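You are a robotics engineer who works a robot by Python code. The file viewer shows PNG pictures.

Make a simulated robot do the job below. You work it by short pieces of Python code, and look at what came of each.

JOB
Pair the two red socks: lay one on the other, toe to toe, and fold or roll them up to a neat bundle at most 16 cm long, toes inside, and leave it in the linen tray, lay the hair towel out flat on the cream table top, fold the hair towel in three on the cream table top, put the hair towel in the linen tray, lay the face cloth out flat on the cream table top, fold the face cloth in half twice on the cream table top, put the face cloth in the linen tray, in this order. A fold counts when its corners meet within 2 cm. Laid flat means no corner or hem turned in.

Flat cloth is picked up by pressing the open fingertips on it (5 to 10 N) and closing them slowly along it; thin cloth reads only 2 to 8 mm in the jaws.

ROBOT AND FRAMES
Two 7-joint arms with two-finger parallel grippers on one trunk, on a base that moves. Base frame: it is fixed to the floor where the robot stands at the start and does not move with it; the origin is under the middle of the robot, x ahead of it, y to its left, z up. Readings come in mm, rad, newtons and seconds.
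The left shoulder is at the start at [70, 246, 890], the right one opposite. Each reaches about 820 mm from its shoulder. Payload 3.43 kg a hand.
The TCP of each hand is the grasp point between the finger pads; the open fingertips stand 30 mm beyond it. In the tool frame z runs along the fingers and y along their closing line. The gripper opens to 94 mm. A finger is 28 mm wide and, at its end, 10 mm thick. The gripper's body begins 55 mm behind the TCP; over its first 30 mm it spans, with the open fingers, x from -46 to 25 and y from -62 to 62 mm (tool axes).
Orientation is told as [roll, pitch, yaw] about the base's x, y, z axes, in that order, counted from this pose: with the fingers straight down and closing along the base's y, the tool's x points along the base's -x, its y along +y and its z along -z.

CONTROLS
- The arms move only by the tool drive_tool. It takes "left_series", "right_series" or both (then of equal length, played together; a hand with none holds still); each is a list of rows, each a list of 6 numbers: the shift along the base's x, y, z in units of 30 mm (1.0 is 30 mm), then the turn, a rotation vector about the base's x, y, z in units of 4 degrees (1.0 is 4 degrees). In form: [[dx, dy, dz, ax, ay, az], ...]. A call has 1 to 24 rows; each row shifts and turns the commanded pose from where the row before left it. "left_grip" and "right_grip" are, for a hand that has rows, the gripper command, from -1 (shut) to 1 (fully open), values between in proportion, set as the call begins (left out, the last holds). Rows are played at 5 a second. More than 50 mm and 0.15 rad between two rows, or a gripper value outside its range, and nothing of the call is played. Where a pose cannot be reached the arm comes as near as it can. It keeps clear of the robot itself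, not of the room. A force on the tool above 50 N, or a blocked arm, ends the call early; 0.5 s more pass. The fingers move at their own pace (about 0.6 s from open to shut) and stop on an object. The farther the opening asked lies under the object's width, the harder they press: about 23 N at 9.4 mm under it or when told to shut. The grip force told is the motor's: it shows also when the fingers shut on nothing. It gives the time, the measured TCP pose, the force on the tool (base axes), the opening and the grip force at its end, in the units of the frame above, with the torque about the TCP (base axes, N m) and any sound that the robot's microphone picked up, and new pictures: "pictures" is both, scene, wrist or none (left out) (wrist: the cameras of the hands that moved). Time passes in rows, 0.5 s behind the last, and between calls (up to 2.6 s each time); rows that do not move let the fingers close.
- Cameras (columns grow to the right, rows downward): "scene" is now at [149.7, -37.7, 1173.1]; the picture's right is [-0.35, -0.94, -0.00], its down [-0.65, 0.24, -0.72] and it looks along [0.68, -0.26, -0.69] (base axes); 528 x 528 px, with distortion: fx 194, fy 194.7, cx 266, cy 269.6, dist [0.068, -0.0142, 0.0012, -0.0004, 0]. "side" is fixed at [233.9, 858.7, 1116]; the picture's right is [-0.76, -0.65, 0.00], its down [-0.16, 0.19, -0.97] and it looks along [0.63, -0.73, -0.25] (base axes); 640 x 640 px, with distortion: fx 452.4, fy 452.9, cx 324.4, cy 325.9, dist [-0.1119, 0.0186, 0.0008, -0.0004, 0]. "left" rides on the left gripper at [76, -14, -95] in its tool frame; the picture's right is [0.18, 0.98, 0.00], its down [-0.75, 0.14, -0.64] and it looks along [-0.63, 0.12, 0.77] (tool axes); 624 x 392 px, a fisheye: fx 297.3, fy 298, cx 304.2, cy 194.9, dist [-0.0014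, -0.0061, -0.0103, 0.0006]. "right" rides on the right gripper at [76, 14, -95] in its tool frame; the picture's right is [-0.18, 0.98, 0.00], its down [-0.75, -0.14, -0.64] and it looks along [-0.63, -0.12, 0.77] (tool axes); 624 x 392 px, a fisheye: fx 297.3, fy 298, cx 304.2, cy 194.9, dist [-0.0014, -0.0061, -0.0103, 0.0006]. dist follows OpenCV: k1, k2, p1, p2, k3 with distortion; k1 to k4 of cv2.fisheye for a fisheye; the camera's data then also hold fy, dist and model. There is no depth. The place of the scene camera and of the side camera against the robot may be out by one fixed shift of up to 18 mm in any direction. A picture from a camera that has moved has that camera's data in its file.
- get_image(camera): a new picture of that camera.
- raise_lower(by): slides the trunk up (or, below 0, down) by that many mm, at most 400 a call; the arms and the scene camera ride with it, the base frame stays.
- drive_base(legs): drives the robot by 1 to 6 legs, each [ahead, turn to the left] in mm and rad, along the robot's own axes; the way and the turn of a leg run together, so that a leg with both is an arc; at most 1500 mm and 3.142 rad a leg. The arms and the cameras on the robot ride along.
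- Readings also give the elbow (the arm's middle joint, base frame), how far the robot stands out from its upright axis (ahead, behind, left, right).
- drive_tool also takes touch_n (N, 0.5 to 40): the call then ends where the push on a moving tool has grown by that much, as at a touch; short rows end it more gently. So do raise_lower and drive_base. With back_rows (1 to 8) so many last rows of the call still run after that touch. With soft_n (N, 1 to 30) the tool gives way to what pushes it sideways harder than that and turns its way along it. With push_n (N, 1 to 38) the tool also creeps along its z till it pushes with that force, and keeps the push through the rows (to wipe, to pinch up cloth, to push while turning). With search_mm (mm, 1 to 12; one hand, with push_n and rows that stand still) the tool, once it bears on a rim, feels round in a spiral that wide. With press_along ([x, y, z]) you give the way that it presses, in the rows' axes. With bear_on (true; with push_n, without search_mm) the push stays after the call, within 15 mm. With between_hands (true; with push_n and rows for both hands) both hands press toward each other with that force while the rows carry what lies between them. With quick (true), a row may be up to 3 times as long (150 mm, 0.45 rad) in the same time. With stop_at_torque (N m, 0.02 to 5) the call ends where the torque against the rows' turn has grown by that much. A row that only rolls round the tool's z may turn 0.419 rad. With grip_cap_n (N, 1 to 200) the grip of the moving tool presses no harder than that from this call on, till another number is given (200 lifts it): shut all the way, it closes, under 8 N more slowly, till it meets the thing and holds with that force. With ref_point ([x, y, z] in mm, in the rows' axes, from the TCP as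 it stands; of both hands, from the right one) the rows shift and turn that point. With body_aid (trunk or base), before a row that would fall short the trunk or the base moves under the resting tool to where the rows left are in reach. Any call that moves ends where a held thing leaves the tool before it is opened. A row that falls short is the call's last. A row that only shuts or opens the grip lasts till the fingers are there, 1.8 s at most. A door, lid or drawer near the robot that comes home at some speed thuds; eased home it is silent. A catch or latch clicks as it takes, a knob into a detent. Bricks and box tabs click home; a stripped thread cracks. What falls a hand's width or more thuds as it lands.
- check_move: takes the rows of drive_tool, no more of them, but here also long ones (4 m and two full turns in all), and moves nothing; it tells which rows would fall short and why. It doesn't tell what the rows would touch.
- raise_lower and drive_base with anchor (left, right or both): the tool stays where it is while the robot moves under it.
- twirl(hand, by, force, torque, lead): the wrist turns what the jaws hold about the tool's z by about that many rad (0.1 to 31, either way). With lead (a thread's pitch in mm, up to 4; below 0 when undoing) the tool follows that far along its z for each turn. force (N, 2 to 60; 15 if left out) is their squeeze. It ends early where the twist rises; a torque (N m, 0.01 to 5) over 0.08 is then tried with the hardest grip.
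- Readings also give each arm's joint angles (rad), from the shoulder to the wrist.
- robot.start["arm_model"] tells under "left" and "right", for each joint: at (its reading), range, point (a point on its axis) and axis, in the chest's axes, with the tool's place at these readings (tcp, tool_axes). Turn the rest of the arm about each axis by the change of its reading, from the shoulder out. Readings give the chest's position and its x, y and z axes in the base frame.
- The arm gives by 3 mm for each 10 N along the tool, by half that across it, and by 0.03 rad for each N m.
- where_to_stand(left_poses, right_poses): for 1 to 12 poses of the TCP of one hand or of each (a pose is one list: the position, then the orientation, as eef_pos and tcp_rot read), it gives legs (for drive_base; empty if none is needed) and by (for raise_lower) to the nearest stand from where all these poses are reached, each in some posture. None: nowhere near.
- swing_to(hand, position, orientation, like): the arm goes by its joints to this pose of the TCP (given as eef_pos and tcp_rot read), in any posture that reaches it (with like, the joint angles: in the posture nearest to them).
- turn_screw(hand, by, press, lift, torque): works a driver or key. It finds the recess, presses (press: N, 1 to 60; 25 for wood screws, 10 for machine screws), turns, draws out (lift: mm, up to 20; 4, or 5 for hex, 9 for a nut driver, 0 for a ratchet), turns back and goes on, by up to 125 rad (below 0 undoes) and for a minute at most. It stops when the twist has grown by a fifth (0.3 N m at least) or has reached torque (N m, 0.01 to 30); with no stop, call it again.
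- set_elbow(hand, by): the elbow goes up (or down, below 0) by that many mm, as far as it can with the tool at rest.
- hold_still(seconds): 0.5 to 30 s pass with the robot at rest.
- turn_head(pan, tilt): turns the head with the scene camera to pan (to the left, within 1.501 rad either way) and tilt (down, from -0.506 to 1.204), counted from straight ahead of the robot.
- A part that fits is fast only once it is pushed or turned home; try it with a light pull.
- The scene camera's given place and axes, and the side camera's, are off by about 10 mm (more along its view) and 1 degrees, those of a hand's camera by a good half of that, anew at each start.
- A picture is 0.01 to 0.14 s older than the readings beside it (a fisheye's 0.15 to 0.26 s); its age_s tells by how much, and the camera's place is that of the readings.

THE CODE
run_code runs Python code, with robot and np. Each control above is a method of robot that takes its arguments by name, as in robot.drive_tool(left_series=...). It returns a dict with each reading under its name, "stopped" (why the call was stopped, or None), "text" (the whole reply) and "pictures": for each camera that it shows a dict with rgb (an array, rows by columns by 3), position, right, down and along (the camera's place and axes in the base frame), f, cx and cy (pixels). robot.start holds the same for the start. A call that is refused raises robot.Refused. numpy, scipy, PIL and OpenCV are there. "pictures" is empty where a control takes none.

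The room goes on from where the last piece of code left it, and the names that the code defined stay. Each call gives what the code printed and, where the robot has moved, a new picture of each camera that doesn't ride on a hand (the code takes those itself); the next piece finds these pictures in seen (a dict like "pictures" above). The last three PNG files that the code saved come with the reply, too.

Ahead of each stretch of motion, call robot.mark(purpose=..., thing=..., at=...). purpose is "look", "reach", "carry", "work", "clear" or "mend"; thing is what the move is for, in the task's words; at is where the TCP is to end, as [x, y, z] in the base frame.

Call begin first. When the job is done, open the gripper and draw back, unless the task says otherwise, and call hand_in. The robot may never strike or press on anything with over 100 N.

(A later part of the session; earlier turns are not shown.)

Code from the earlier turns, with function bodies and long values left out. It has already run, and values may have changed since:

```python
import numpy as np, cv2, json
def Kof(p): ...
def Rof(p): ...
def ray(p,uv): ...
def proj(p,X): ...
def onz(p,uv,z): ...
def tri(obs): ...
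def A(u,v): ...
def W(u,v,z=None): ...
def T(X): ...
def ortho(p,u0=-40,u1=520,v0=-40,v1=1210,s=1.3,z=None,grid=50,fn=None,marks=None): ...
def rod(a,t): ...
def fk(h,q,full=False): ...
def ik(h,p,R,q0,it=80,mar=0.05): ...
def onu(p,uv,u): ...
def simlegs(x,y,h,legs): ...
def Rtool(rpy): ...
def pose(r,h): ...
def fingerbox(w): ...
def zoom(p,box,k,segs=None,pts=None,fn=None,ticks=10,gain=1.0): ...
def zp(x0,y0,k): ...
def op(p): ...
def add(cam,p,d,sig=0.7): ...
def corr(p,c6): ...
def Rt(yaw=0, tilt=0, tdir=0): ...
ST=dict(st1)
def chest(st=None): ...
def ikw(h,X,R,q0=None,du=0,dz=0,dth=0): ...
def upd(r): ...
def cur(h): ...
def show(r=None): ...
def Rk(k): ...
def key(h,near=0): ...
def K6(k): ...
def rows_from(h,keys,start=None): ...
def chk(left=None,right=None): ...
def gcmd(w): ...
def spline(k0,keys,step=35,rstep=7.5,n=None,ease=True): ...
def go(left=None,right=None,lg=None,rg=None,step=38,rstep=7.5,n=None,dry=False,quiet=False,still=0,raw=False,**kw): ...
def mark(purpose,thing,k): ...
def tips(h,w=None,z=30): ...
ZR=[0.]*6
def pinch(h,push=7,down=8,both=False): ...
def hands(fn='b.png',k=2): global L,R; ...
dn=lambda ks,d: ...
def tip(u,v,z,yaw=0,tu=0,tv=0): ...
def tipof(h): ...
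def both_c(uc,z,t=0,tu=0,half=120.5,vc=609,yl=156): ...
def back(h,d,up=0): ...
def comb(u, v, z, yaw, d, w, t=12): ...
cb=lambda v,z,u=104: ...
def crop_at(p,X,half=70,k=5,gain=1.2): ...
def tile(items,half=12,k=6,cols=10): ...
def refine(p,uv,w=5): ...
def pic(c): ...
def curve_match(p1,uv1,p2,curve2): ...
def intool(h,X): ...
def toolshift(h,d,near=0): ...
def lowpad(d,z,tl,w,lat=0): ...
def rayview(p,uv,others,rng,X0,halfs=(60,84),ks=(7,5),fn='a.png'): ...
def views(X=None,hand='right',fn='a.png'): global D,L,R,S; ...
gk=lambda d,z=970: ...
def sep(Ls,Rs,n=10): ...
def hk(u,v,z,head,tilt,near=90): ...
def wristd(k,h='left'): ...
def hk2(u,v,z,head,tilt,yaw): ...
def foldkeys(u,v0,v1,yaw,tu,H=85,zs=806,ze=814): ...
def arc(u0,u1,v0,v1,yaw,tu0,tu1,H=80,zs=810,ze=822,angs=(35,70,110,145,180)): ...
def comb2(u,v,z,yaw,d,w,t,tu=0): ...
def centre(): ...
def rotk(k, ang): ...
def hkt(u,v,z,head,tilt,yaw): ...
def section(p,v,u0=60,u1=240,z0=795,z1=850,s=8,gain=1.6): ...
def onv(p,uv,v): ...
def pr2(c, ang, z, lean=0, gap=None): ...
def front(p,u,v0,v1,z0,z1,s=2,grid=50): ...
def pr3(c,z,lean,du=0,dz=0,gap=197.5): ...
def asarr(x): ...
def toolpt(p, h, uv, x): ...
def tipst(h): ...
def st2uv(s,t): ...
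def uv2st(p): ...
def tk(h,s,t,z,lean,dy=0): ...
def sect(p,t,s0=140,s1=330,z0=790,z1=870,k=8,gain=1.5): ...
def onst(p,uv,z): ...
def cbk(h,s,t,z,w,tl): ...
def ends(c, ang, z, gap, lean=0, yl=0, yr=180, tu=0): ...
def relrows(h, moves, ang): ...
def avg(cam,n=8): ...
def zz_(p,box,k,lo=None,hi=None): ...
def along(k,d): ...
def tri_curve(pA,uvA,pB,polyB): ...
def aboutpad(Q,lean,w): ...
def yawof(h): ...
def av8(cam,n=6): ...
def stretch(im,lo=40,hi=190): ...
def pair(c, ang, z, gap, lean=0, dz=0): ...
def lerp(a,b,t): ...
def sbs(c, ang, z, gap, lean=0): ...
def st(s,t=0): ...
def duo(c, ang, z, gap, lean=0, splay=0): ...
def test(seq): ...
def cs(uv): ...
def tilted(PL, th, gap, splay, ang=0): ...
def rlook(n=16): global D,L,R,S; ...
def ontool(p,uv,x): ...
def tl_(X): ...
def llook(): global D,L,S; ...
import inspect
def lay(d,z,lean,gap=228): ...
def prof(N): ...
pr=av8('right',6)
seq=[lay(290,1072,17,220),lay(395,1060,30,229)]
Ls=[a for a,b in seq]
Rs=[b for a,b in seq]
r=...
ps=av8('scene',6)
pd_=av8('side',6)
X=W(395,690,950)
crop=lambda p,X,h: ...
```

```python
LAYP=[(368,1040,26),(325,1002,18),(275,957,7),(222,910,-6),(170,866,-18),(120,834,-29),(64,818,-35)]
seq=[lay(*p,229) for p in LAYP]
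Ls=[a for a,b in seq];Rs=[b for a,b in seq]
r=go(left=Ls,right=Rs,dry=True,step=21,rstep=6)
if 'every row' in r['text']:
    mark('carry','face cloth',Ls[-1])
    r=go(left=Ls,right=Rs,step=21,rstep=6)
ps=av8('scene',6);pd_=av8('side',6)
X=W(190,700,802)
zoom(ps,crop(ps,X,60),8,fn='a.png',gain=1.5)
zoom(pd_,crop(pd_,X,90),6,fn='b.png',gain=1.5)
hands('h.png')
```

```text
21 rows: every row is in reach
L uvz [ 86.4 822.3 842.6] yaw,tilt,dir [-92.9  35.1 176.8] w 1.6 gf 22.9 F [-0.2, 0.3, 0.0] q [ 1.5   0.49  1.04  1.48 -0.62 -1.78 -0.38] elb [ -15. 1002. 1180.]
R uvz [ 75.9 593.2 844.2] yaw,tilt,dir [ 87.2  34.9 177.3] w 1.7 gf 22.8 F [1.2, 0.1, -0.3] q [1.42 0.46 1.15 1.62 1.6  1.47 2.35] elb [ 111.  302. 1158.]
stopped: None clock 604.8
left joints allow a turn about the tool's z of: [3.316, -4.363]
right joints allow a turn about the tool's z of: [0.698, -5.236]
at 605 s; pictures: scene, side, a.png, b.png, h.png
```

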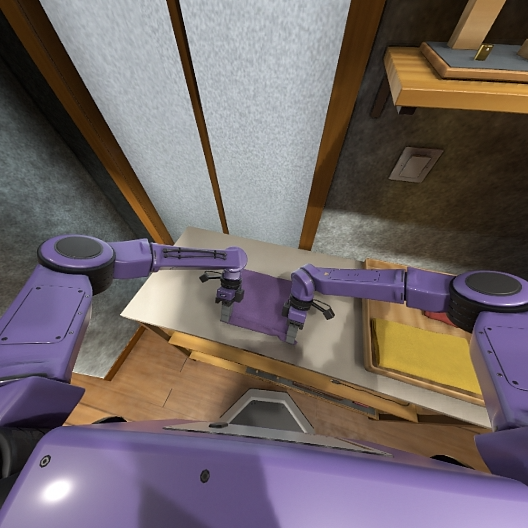

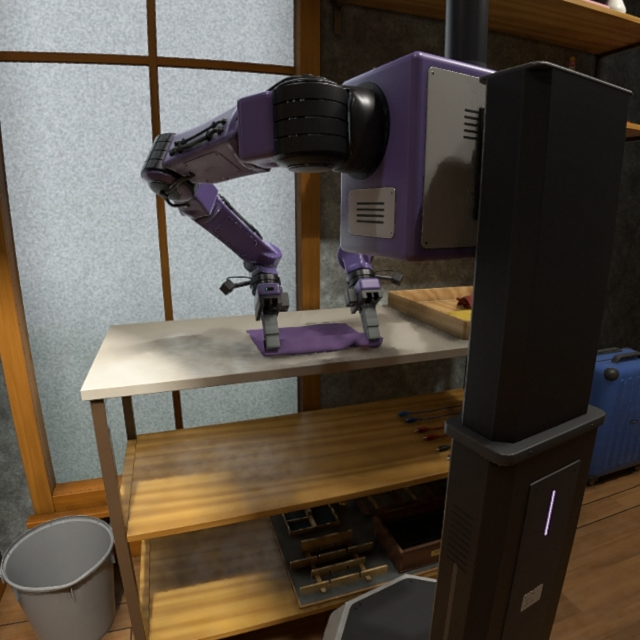

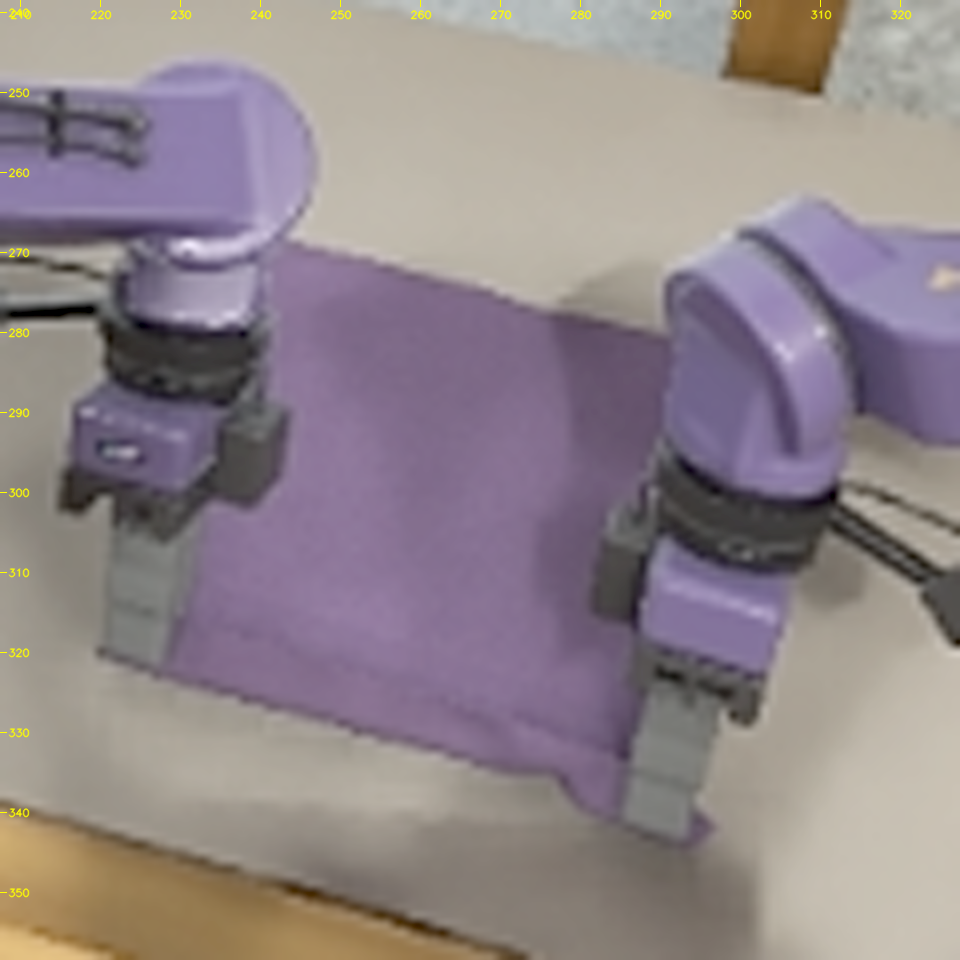

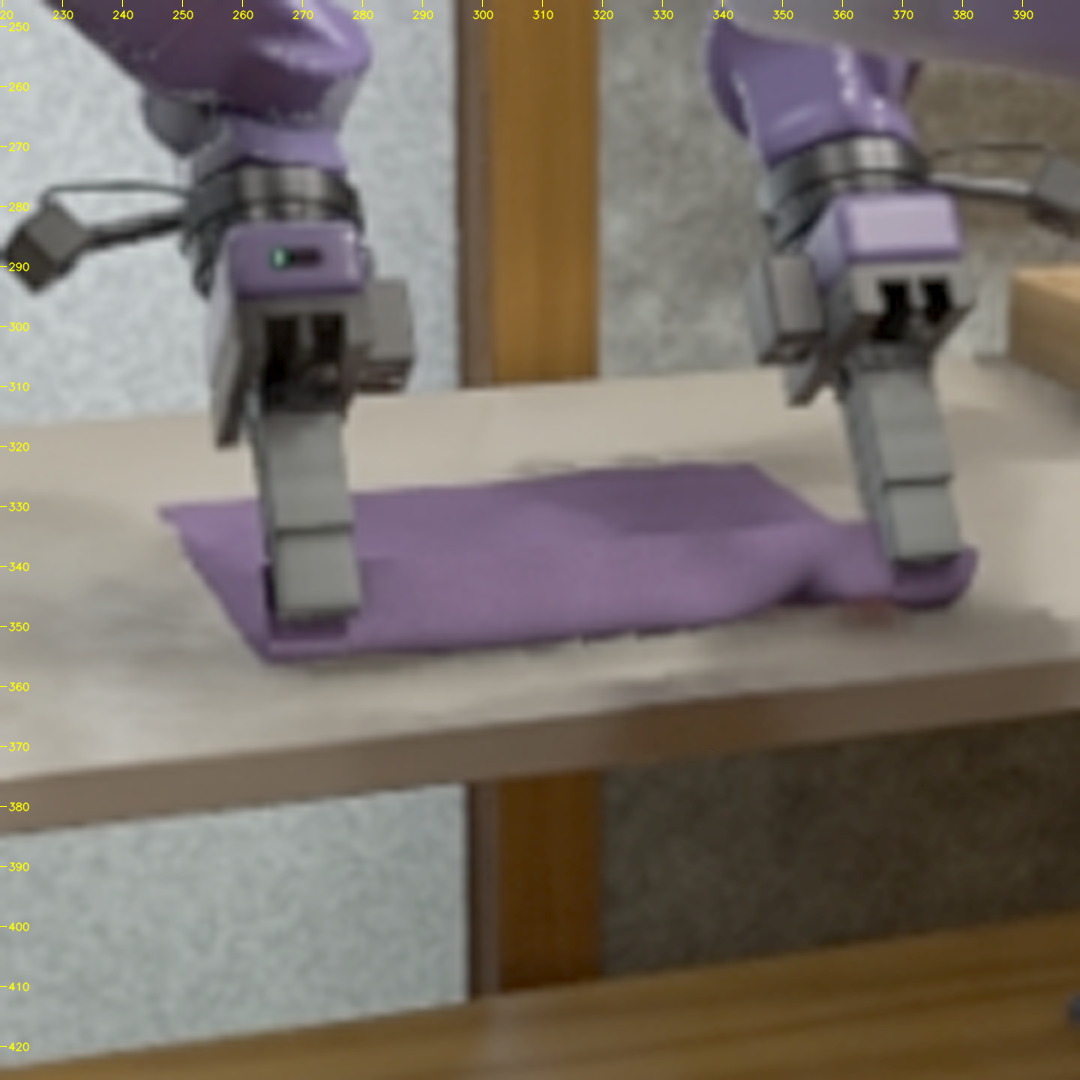

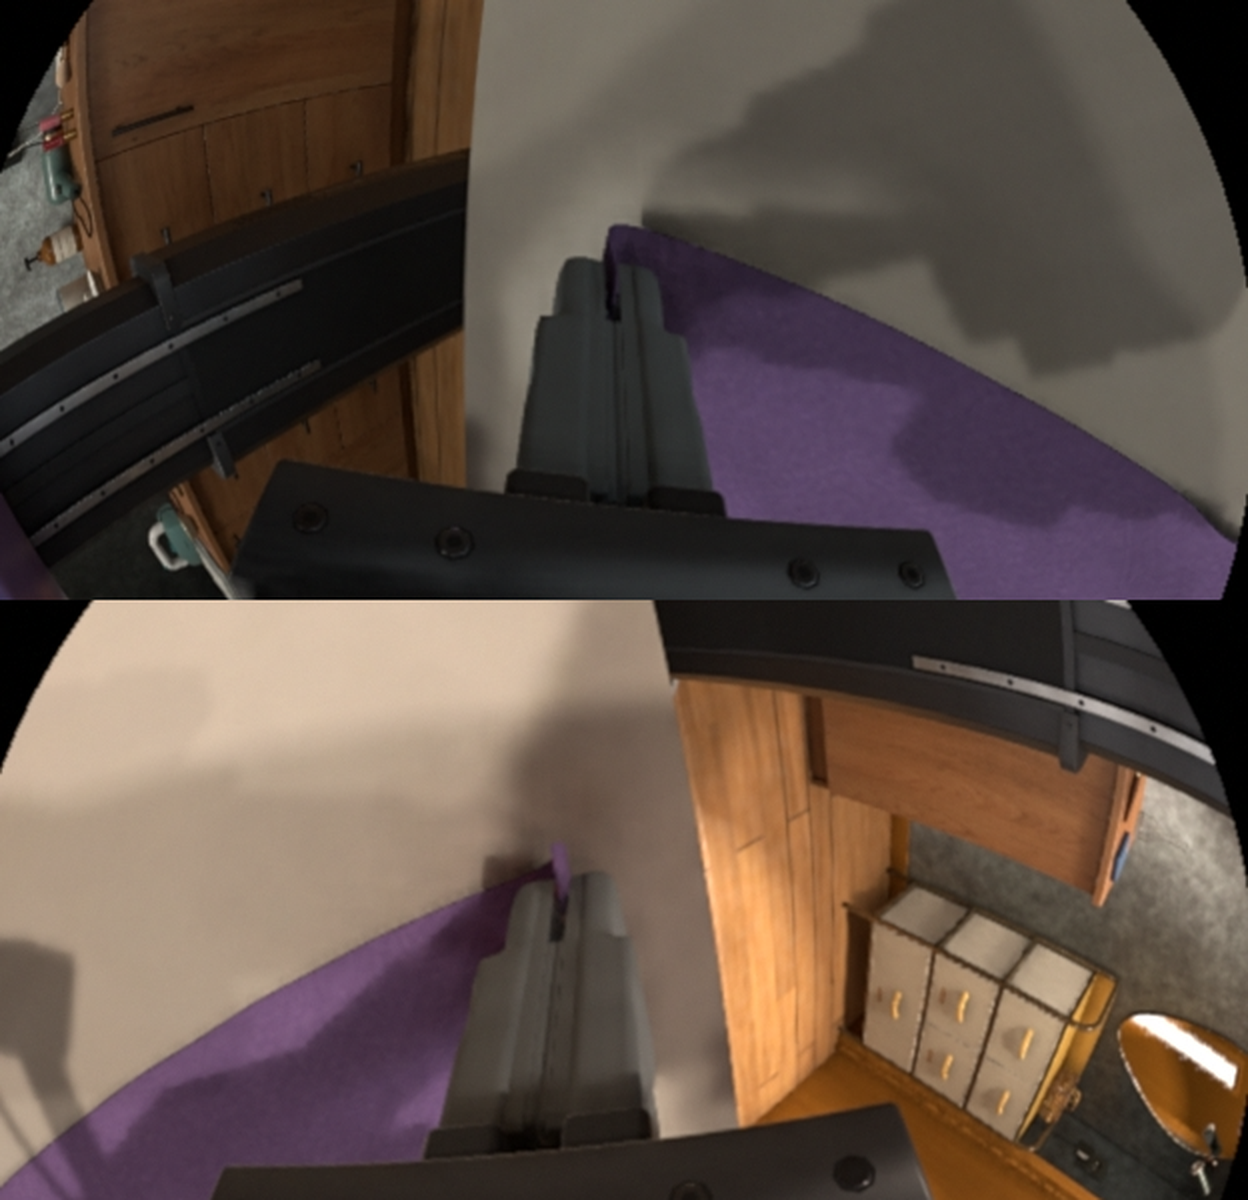

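```python
print({k:ST[k] for k in ST if 'trunk' in k or 'chest' in k})
for u_,ln in [(56,35),(56,28),(56,20),(56,10)]:
    seq=[lay(62,820,-15,229),lay(60,820,5,229),lay(u_,818,ln,229)]
    print(u_,ln,test(seq))
```

```text
{'trunk travel left (down, up)': [-793.0, 47.0], 'chest position': [505.1, 211.3, 1213.8], 'chest axes': [[0.9379, -0.3468, -0.0001], [0.3468, 0.9379, -0.0001], [0.0001, 0.0001, 1.0]]}
56 35 every row is in reach
56 28 every row is in reach
56 20 every row is in reach
56 10 every row is in reach
at 605 s; pictures: scene, side
```

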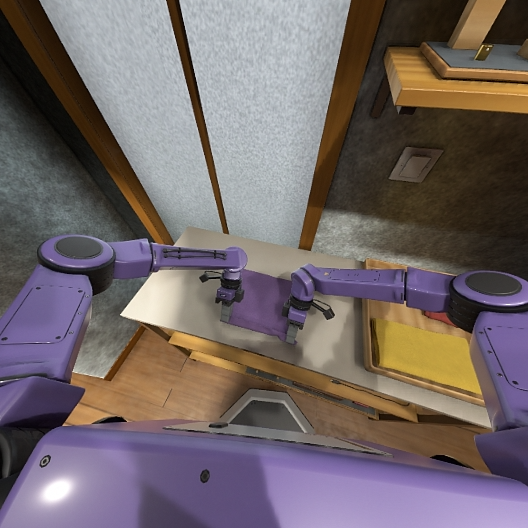

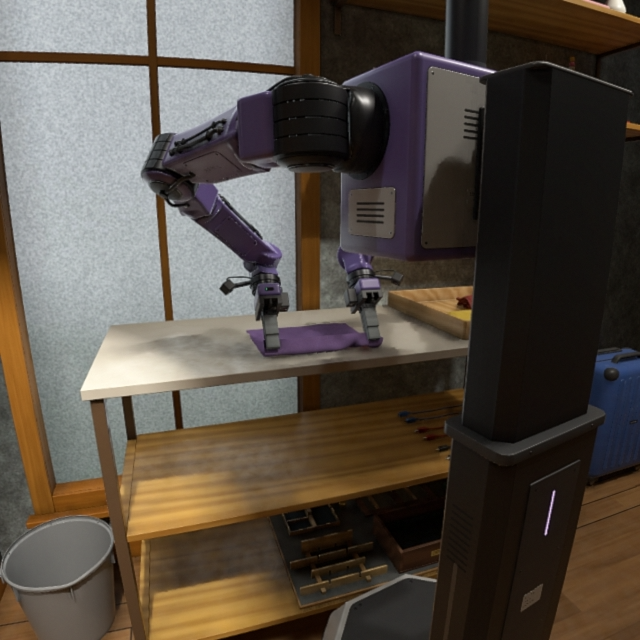

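```python
seq=[lay(62,820,-12,229),lay(58,820,11,229),lay(52,818,34,229)]
print(test(seq+[lay(52-29,849,30,229),lay(30,900,15,229)]))
Ls=[a for a,b in seq];Rs=[b for a,b in seq]
r=go(left=Ls,right=Rs,dry=True,step=21,rstep=7)
if 'every row' in r['text']:
    mark('carry','face cloth',Ls[-1])
    r=go(left=Ls,right=Rs,step=21,rstep=7)
ps=av8('scene',6);pd_=av8('side',6)
X=W(170,700,802)
zoom(ps,crop(ps,X,60),8,fn='a.png',gain=1.5)
zoom(pd_,crop(pd_,X,90),6,fn='b.png',gain=1.5)
hands('h.png')
```

```text
left hand would fall short: row 4, 5 (row 4: joint 4 at its end (1 is at the shoulder); short by 5.0 mm and 0.0 rad; another posture of the arm reaches the last pose; with body_aid the robot looks for a place from which the rows are in reach)
12 rows: every row is in reach
L uvz [ 42.3 824.  842.5] yaw,tilt,dir [-92.8  34.   -2.8] w 1.6 gf 22.6 F [-1.2, -0.4, 0.5] q [ 1.37  1.07  0.91  2.39 -2.63 -1.23  0.39] elb [-152. 1110. 1165.]
R uvz [ 28.  595.9 842.9] yaw,tilt,dir [87.1 34.  -2.5] w 1.7 gf 22.4 F [-1.2, -0.1, 0.5] q [ 1.12  0.39  1.14  2.21 -0.37  2.17  3.02] elb [  81.  318. 1080.]
stopped: None clock 608.1
left joints allow a turn about the tool's z of: [4.887, -2.967]
right joints allow a turn about the tool's z of: [0.873, -4.189]
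at 608 s; pictures: scene, side, a.png, b.png, h.png
```

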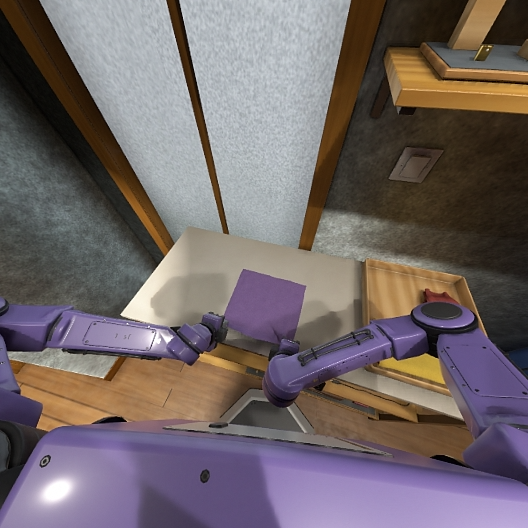

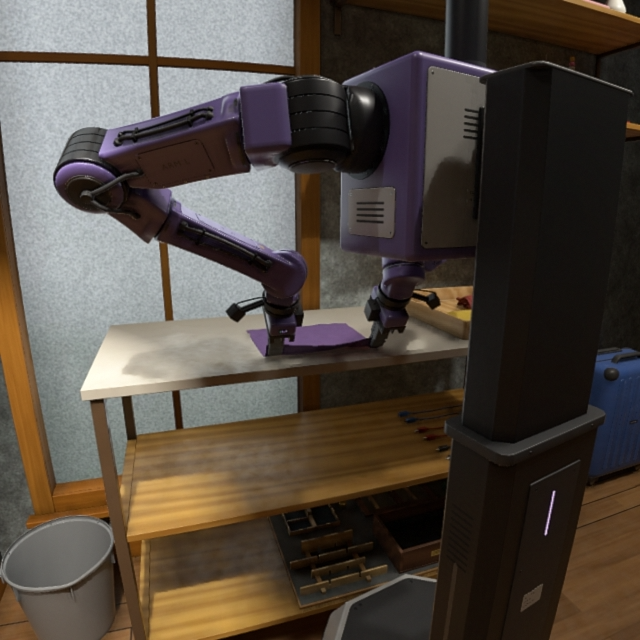

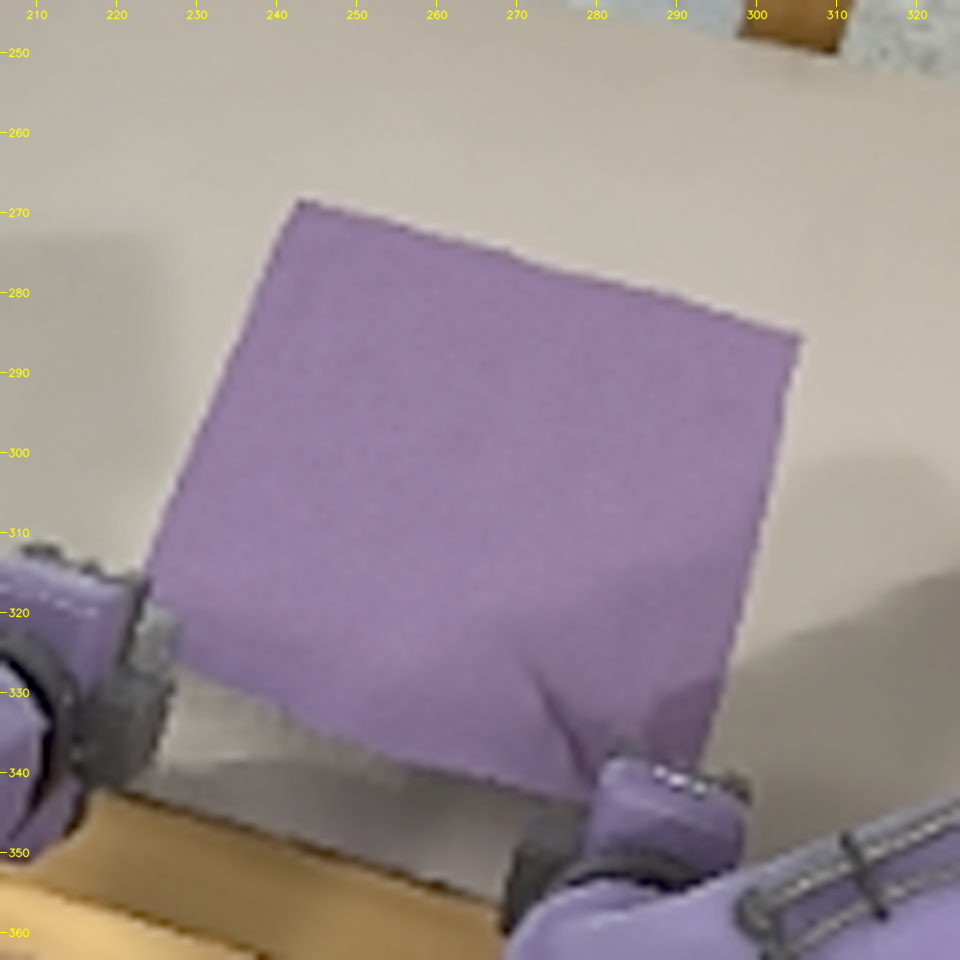

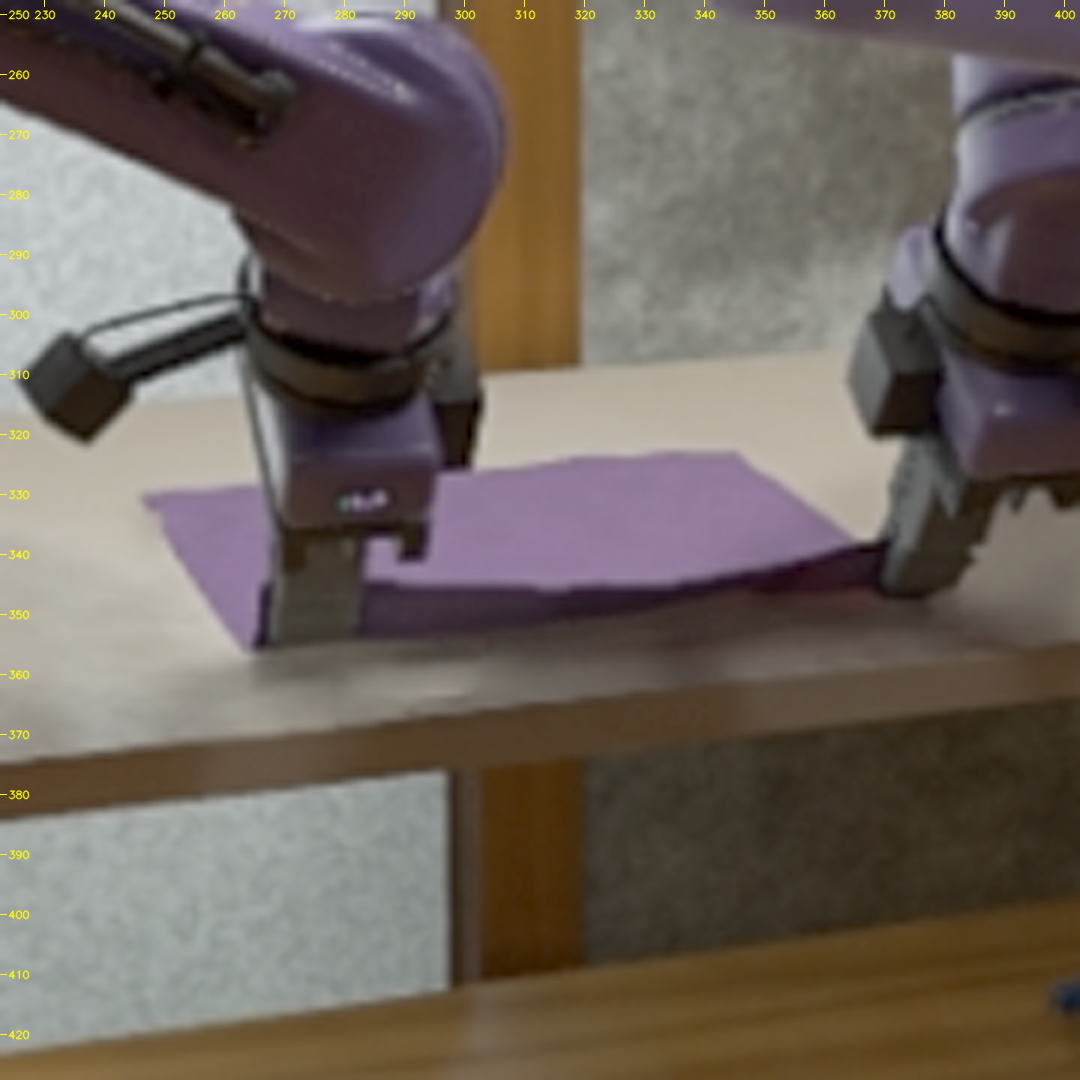

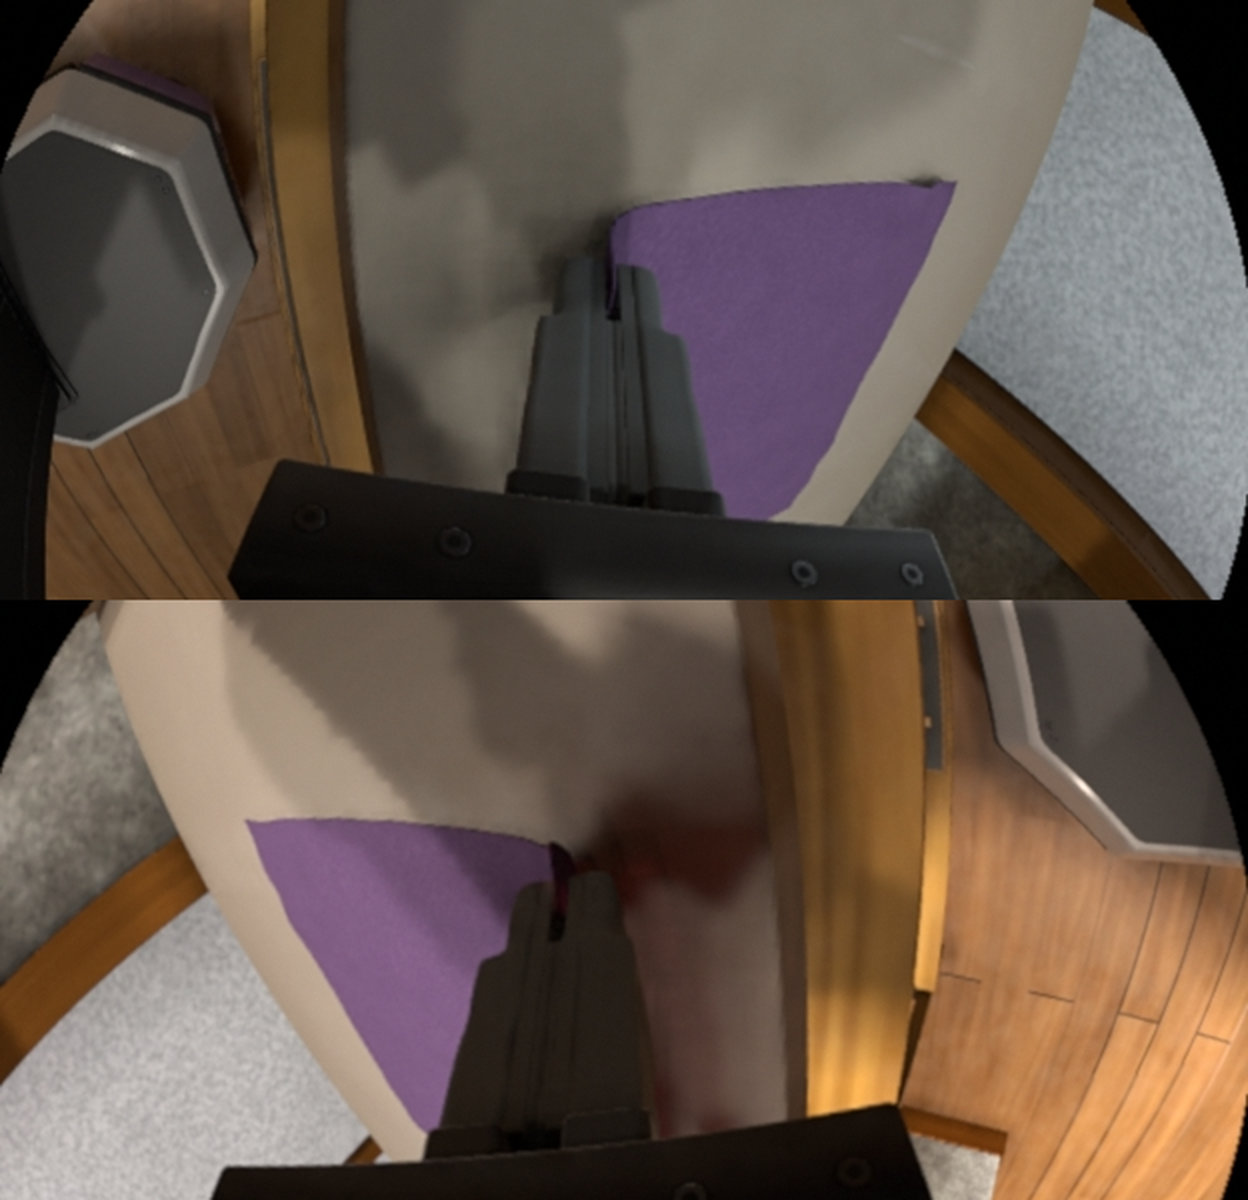

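```python
seq=[lay(36,832,27,229),lay(26,852,19,229),lay(50,890,10,226),lay(150,905,0,220)]
print(test(seq))
Ls=[a for a,b in seq];Rs=[b for a,b in seq]
r=go(left=Ls,right=Rs,dry=True,step=21,rstep=6)
if 'every row' in r['text']:
    mark('clear','face cloth',Ls[-1])
    upd(robot.drive_tool(left_series=[ZR],right_series=[ZR],left_grip=gcmd(27),right_grip=gcmd(27)))
    r=go(left=Ls,right=Rs,step=21,rstep=6)
ps=av8('scene',6);pd_=av8('side',6)
X=W(170,700,802)
zoom(ps,crop(ps,X,60),8,fn='a.png',gain=1.5)
zoom(pd_,crop(pd_,X,90),6,fn='b.png',gain=1.5)
hands('h.png')
```

```text
every row is in reach
12 rows: every row is in reach
L uvz [155.8 815.  934.3] yaw,tilt,dir [-93.1   0.1 -29.7] w 26.7 gf 0.2 F [-1.0, -0.3, 0.3] q [ 1.72  0.71  1.15  1.85 -1.13 -1.46 -0.27] elb [ -57. 1051. 1234.]
R uvz [143.9 593.7 935.7] yaw,tilt,dir [ 87.    0.1 -29.6] w 26.6 gf 0.1 F [0.8, -0.9, 0.2] q [1.   0.56 1.91 1.94 0.37 2.17 2.3 ] elb [  75.  269. 1080.]
stopped: None clock 611.6
left joints allow a turn about the tool's z of: [2.793, -4.538]
right joints allow a turn about the tool's z of: [1.396, -5.76]
at 612 s; pictures: scene, side, a.png, b.png, h.png
```

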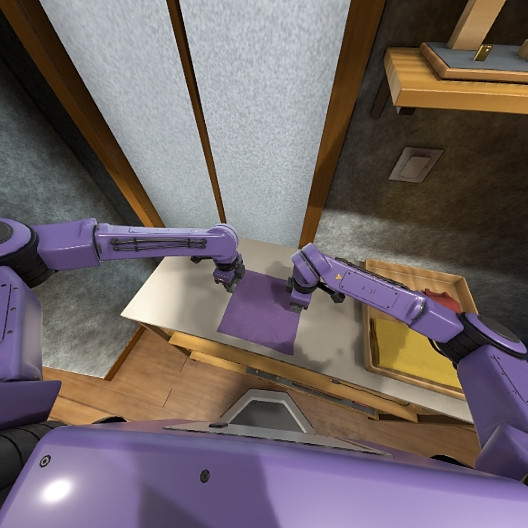

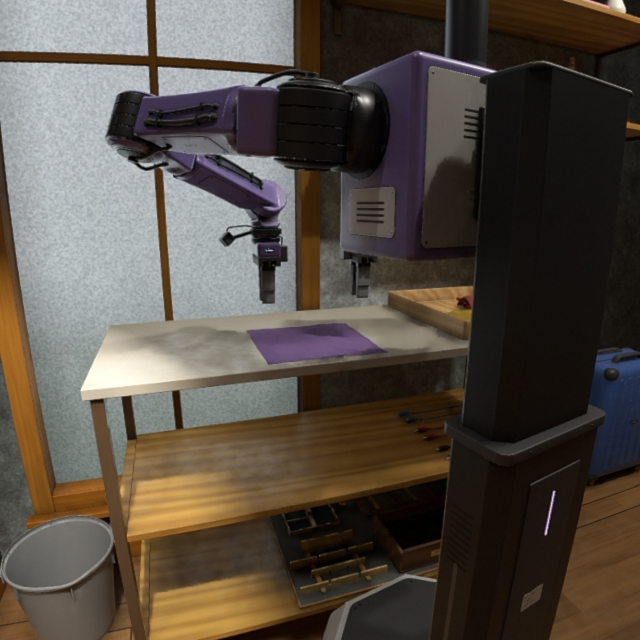

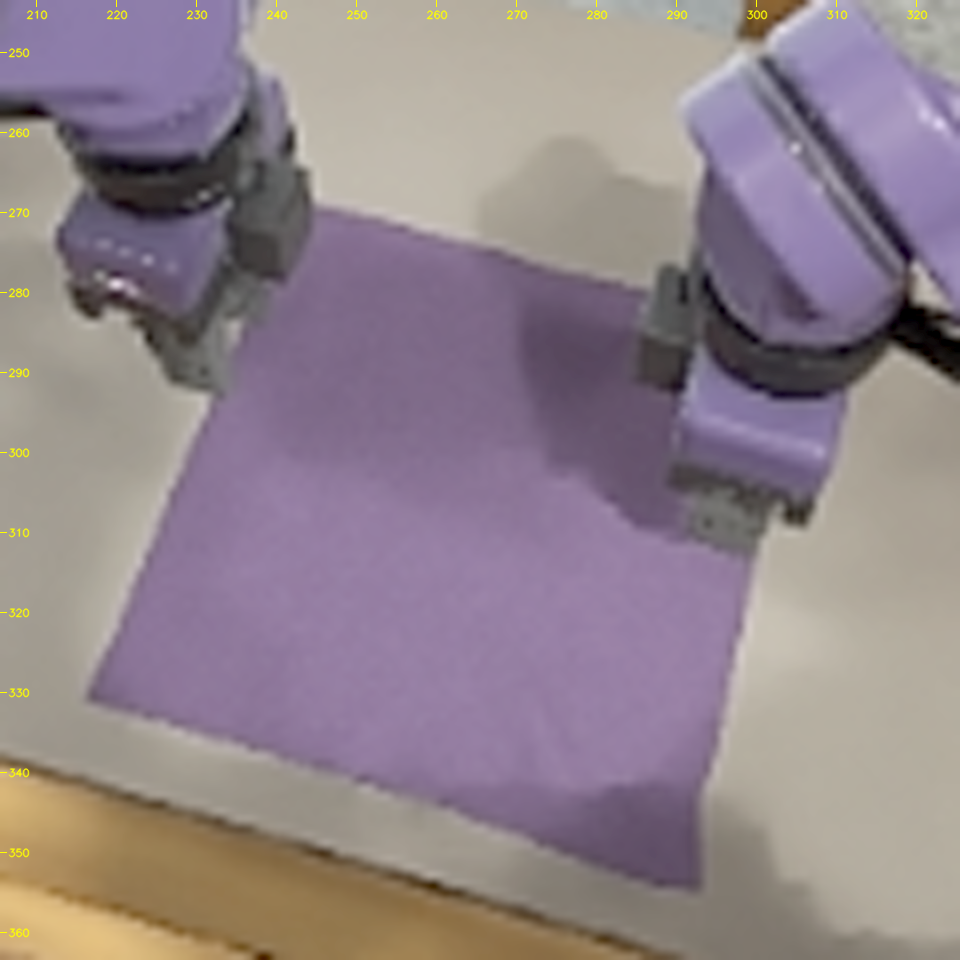

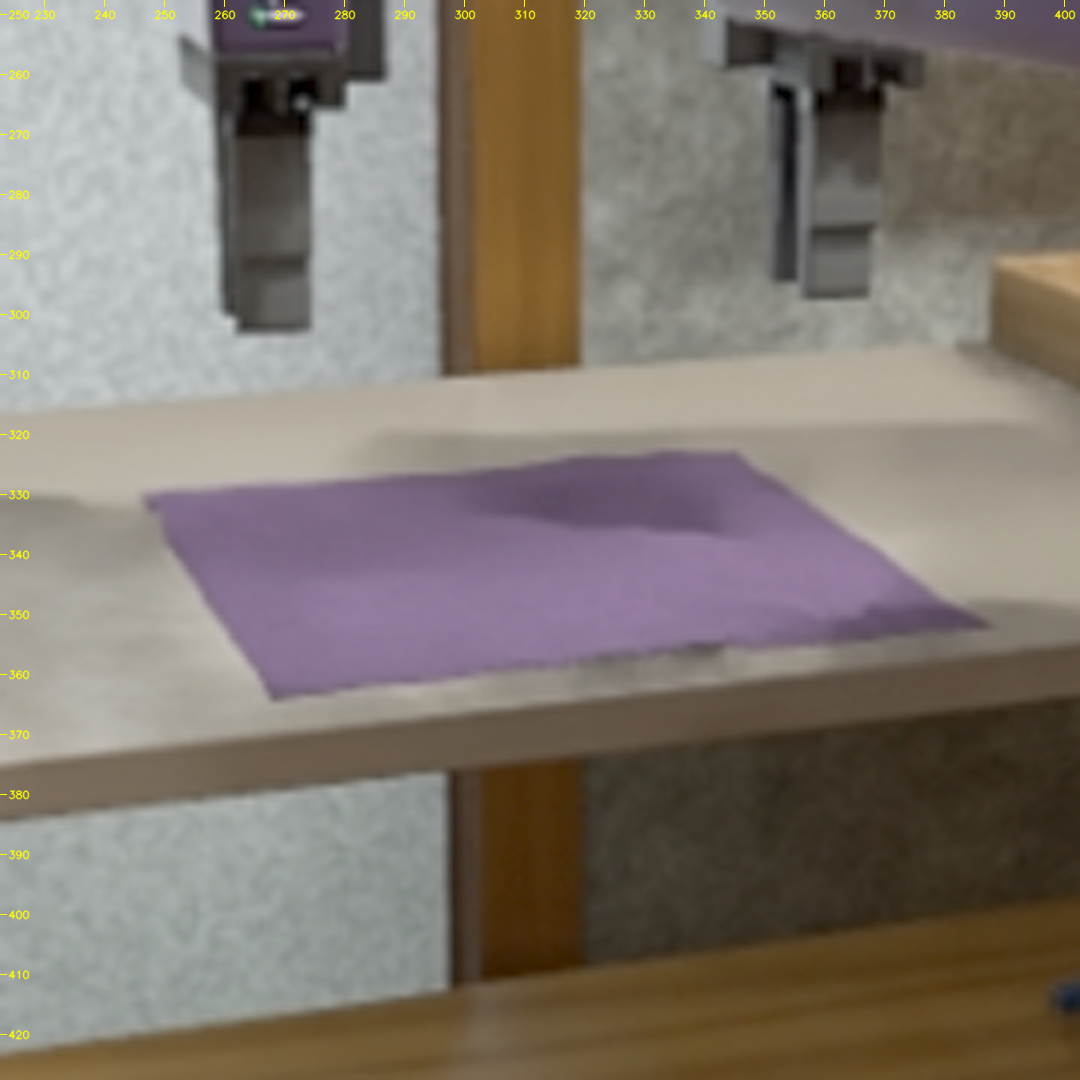

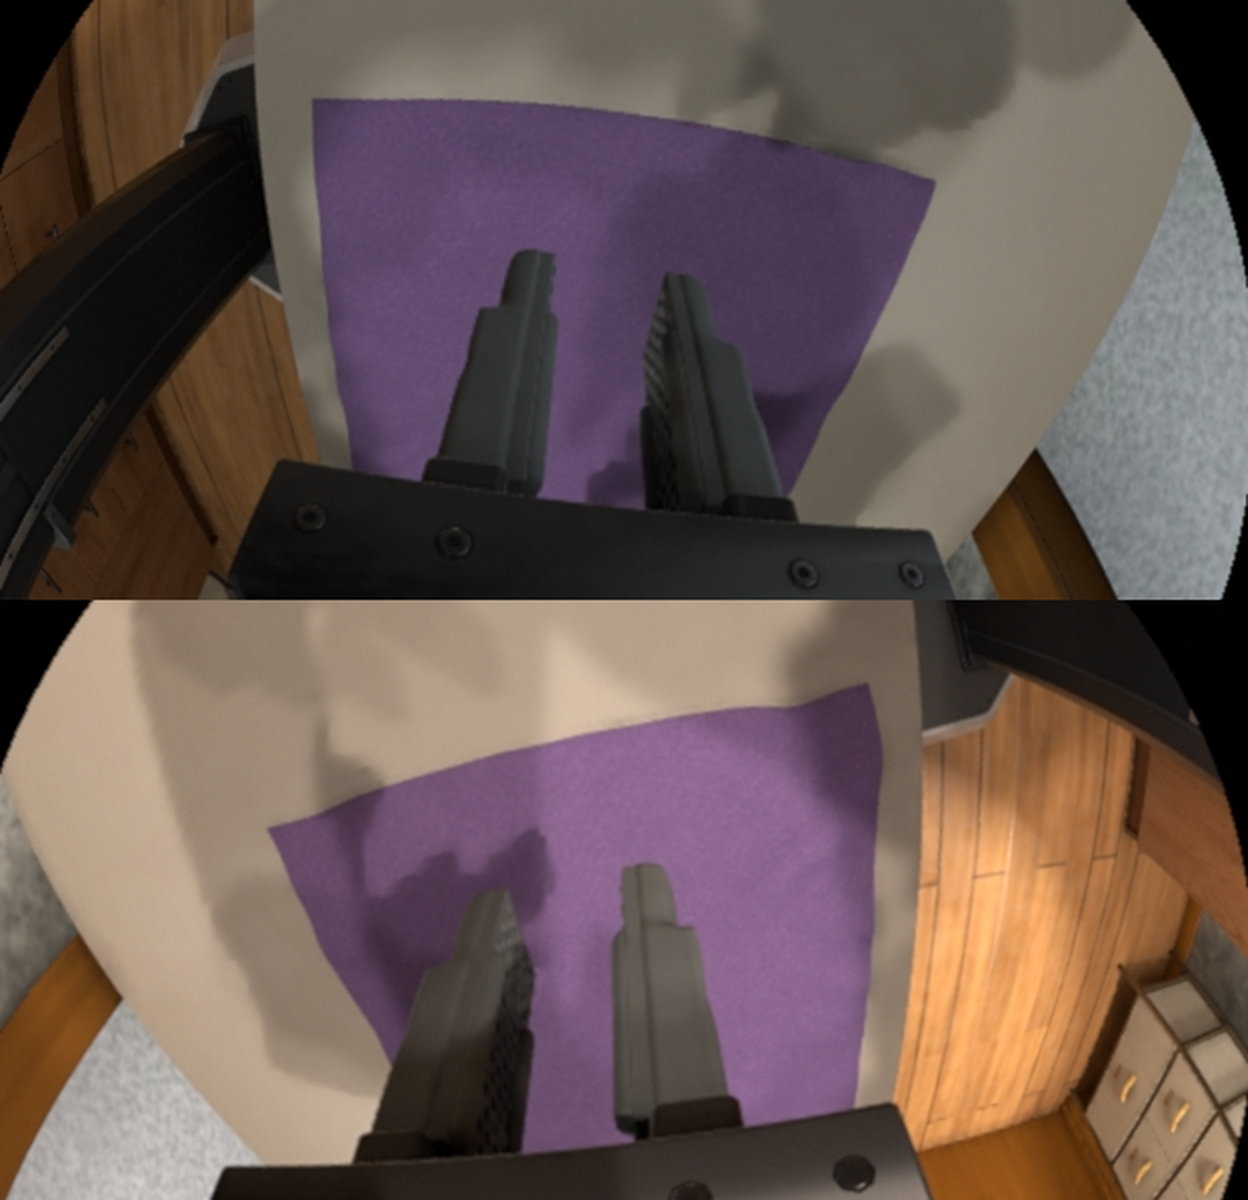

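```python
pl=av8('left',6);pr=av8('right',6)
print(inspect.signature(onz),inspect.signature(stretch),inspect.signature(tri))
ortho(pl,-20,340,520,880,2.6,802,fn='a.png')
ortho(pr,-20,340,520,880,2.6,802,fn='b.png')
ortho(ps,-20,340,520,880,2.6,802,fn='c.png')
```

```text
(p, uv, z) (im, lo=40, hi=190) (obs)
at 612 s; pictures: a.png, b.png, c.png
```

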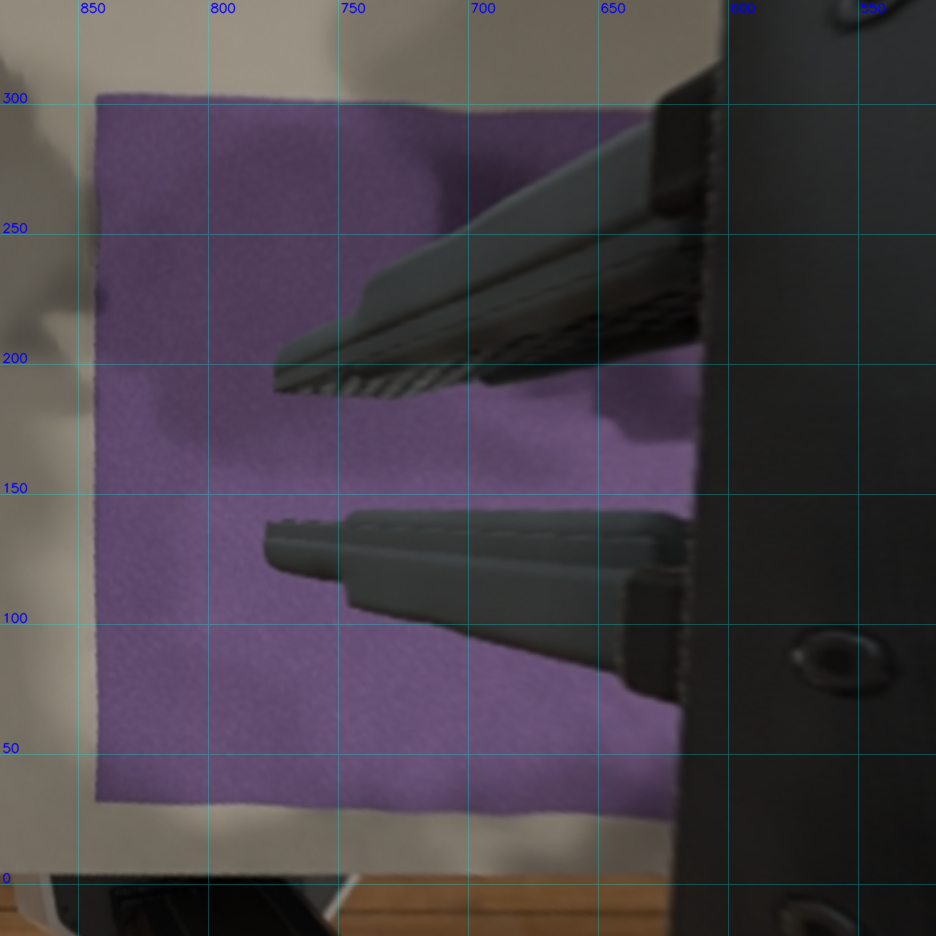

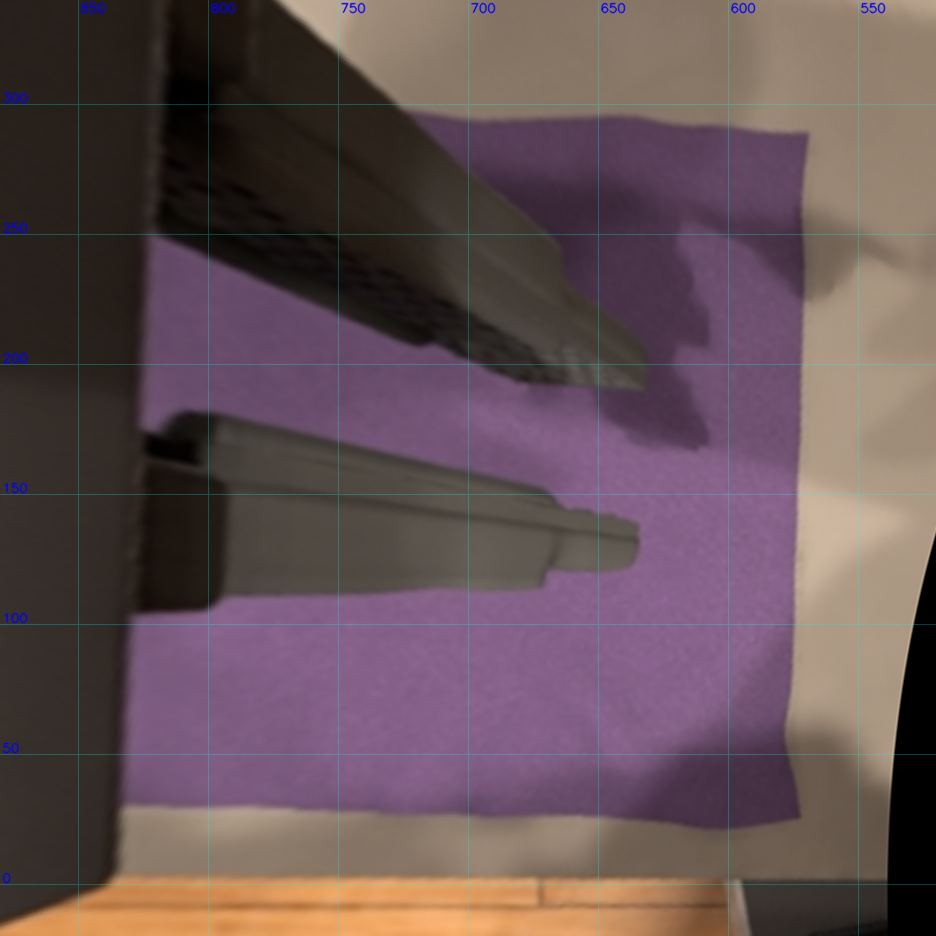

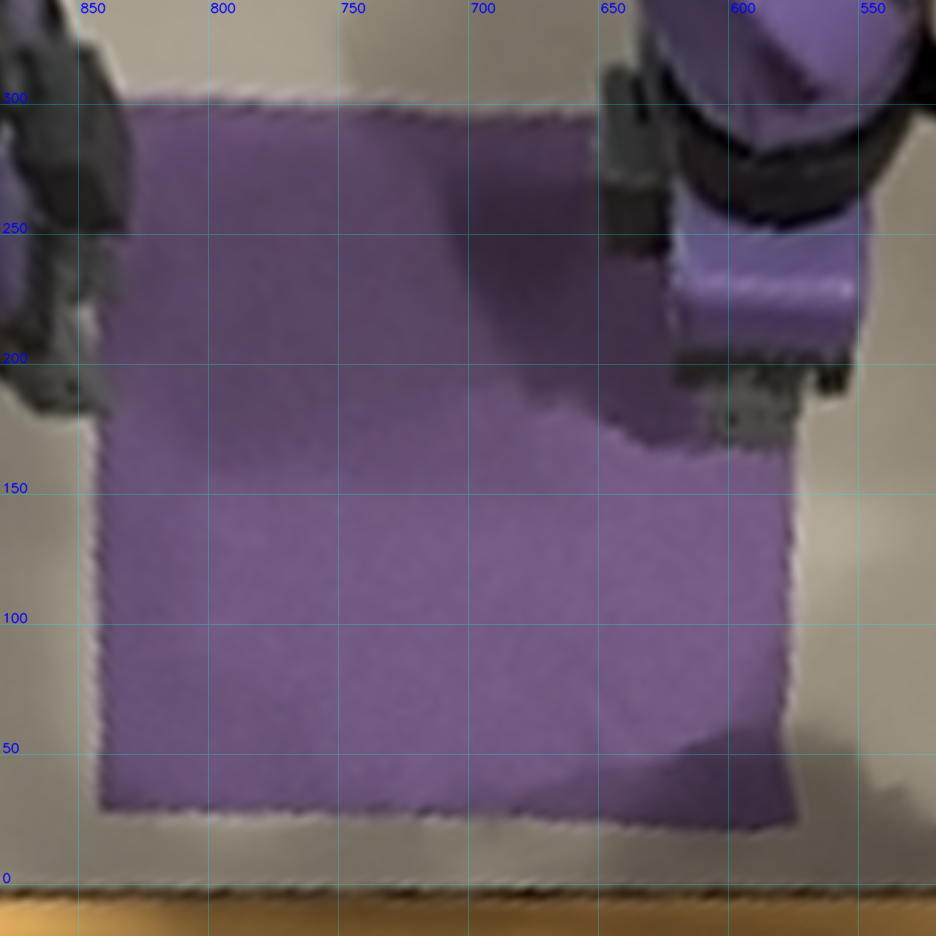

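```python
upd(robot.hold_still(seconds=1.0))
cp1=np.array([167.2,708.]);an1=-2.9
seq=[duo(cp1,an1,850,218),duo(cp1,an1,809,218)]
Ls=[a for a,b in seq];Rs=[b for a,b in seq]
r=go(left=Ls,right=Rs,dry=True,step=24,rstep=6)
if 'every row' in r['text']:
    mark('reach','face cloth',Ls[-1])
    r=go(left=Ls,right=Rs,lg=46,rg=46,step=24,rstep=6)
    mark('work','face cloth',Ls[-1])
    r=pinch(None,7,5,both=True)
    if max(ST['left_grip_width'],ST['right_grip_width'])>4.6 or min(ST['left_gripper_force'],ST['right_gripper_force'])<15:
        r=upd(robot.drive_tool(left_series=[ZR]*2,right_series=[ZR]*2,left_grip=-1,right_grip=-1,grip_cap_n=200));show(r)
hands('h.png')
```

```text
6 rows: every row is in reach
L uvz [173.  817.  837.7] yaw,tilt,dir [-93.2   0.2 131.8] w 45.9 gf 0.1 F [0.1, 1.0, 0.3] q [ 1.51  0.61  1.12  1.64 -1.3  -1.29 -0.38] elb [ -34. 1032. 1186.]
R uvz [162.1 598.  838.8] yaw,tilt,dir [ 87.    0.2 -93. ] w 45.6 gf 0.0 F [0.3, 0.3, 0.6] q [0.84 0.5  1.87 1.73 0.31 1.94 2.3 ] elb [  53.  280. 1040.]
stopped: None clock 614.4
left joints allow a turn about the tool's z of: [2.618, -4.712]
right joints allow a turn about the tool's z of: [1.571, -5.76]
touch [array([172. , 816.8, 830.5]), array([162.6, 600.3, 832.1])] [[-0.1, 0.0, 0.2], [0.2, -0.3, 0.3]] True
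L uvz [172.  816.2 831.2] yaw,tilt,dir [-93.2   0.3 131.8] w 3.4 gf 3.4 F [-0.5, -1.3, 6.4] q [ 1.51  0.59  1.1   1.63 -1.31 -1.27 -0.38] elb [ -34. 1024. 1183.]
R uvz [160.4 600.2 830.5] yaw,tilt,dir [8.710e+01 1.000e-01 1.771e+02] w 2.5 gf 17.6 F [-0.7, 1.7, 8.3] q [0.83 0.49 1.87 1.71 0.32 1.91 2.3 ] elb [  51.  283. 1039.]
stopped: None clock 622.5
left joints allow a turn about the tool's z of: [2.618, -4.712]
right joints allow a turn about the tool's z of: [1.396, -5.76]
L uvz [172.  816.2 831.2] yaw,tilt,dir [-93.2   0.3 131.8] w 3.4 gf 4.0 F [-1.5, 0.4, 5.1] q [ 1.51  0.59  1.1   1.63 -1.31 -1.27 -0.39] elb [ -34. 1024. 1183.]
R uvz [160.4 600.2 830.5] yaw,tilt,dir [8.710e+01 1.000e-01 1.771e+02] w 2.5 gf 17.6 F [-0.5, 2.0, 8.9] q [0.83 0.49 1.87 1.71 0.32 1.91 2.3 ] elb [  51.  283. 1039.]
stopped: None clock 622.9
left joints allow a turn about the tool's z of: [2.618, -4.712]
right joints allow a turn about the tool's z of: [1.396, -5.76]
at 623 s; pictures: scene, side, h.png
```

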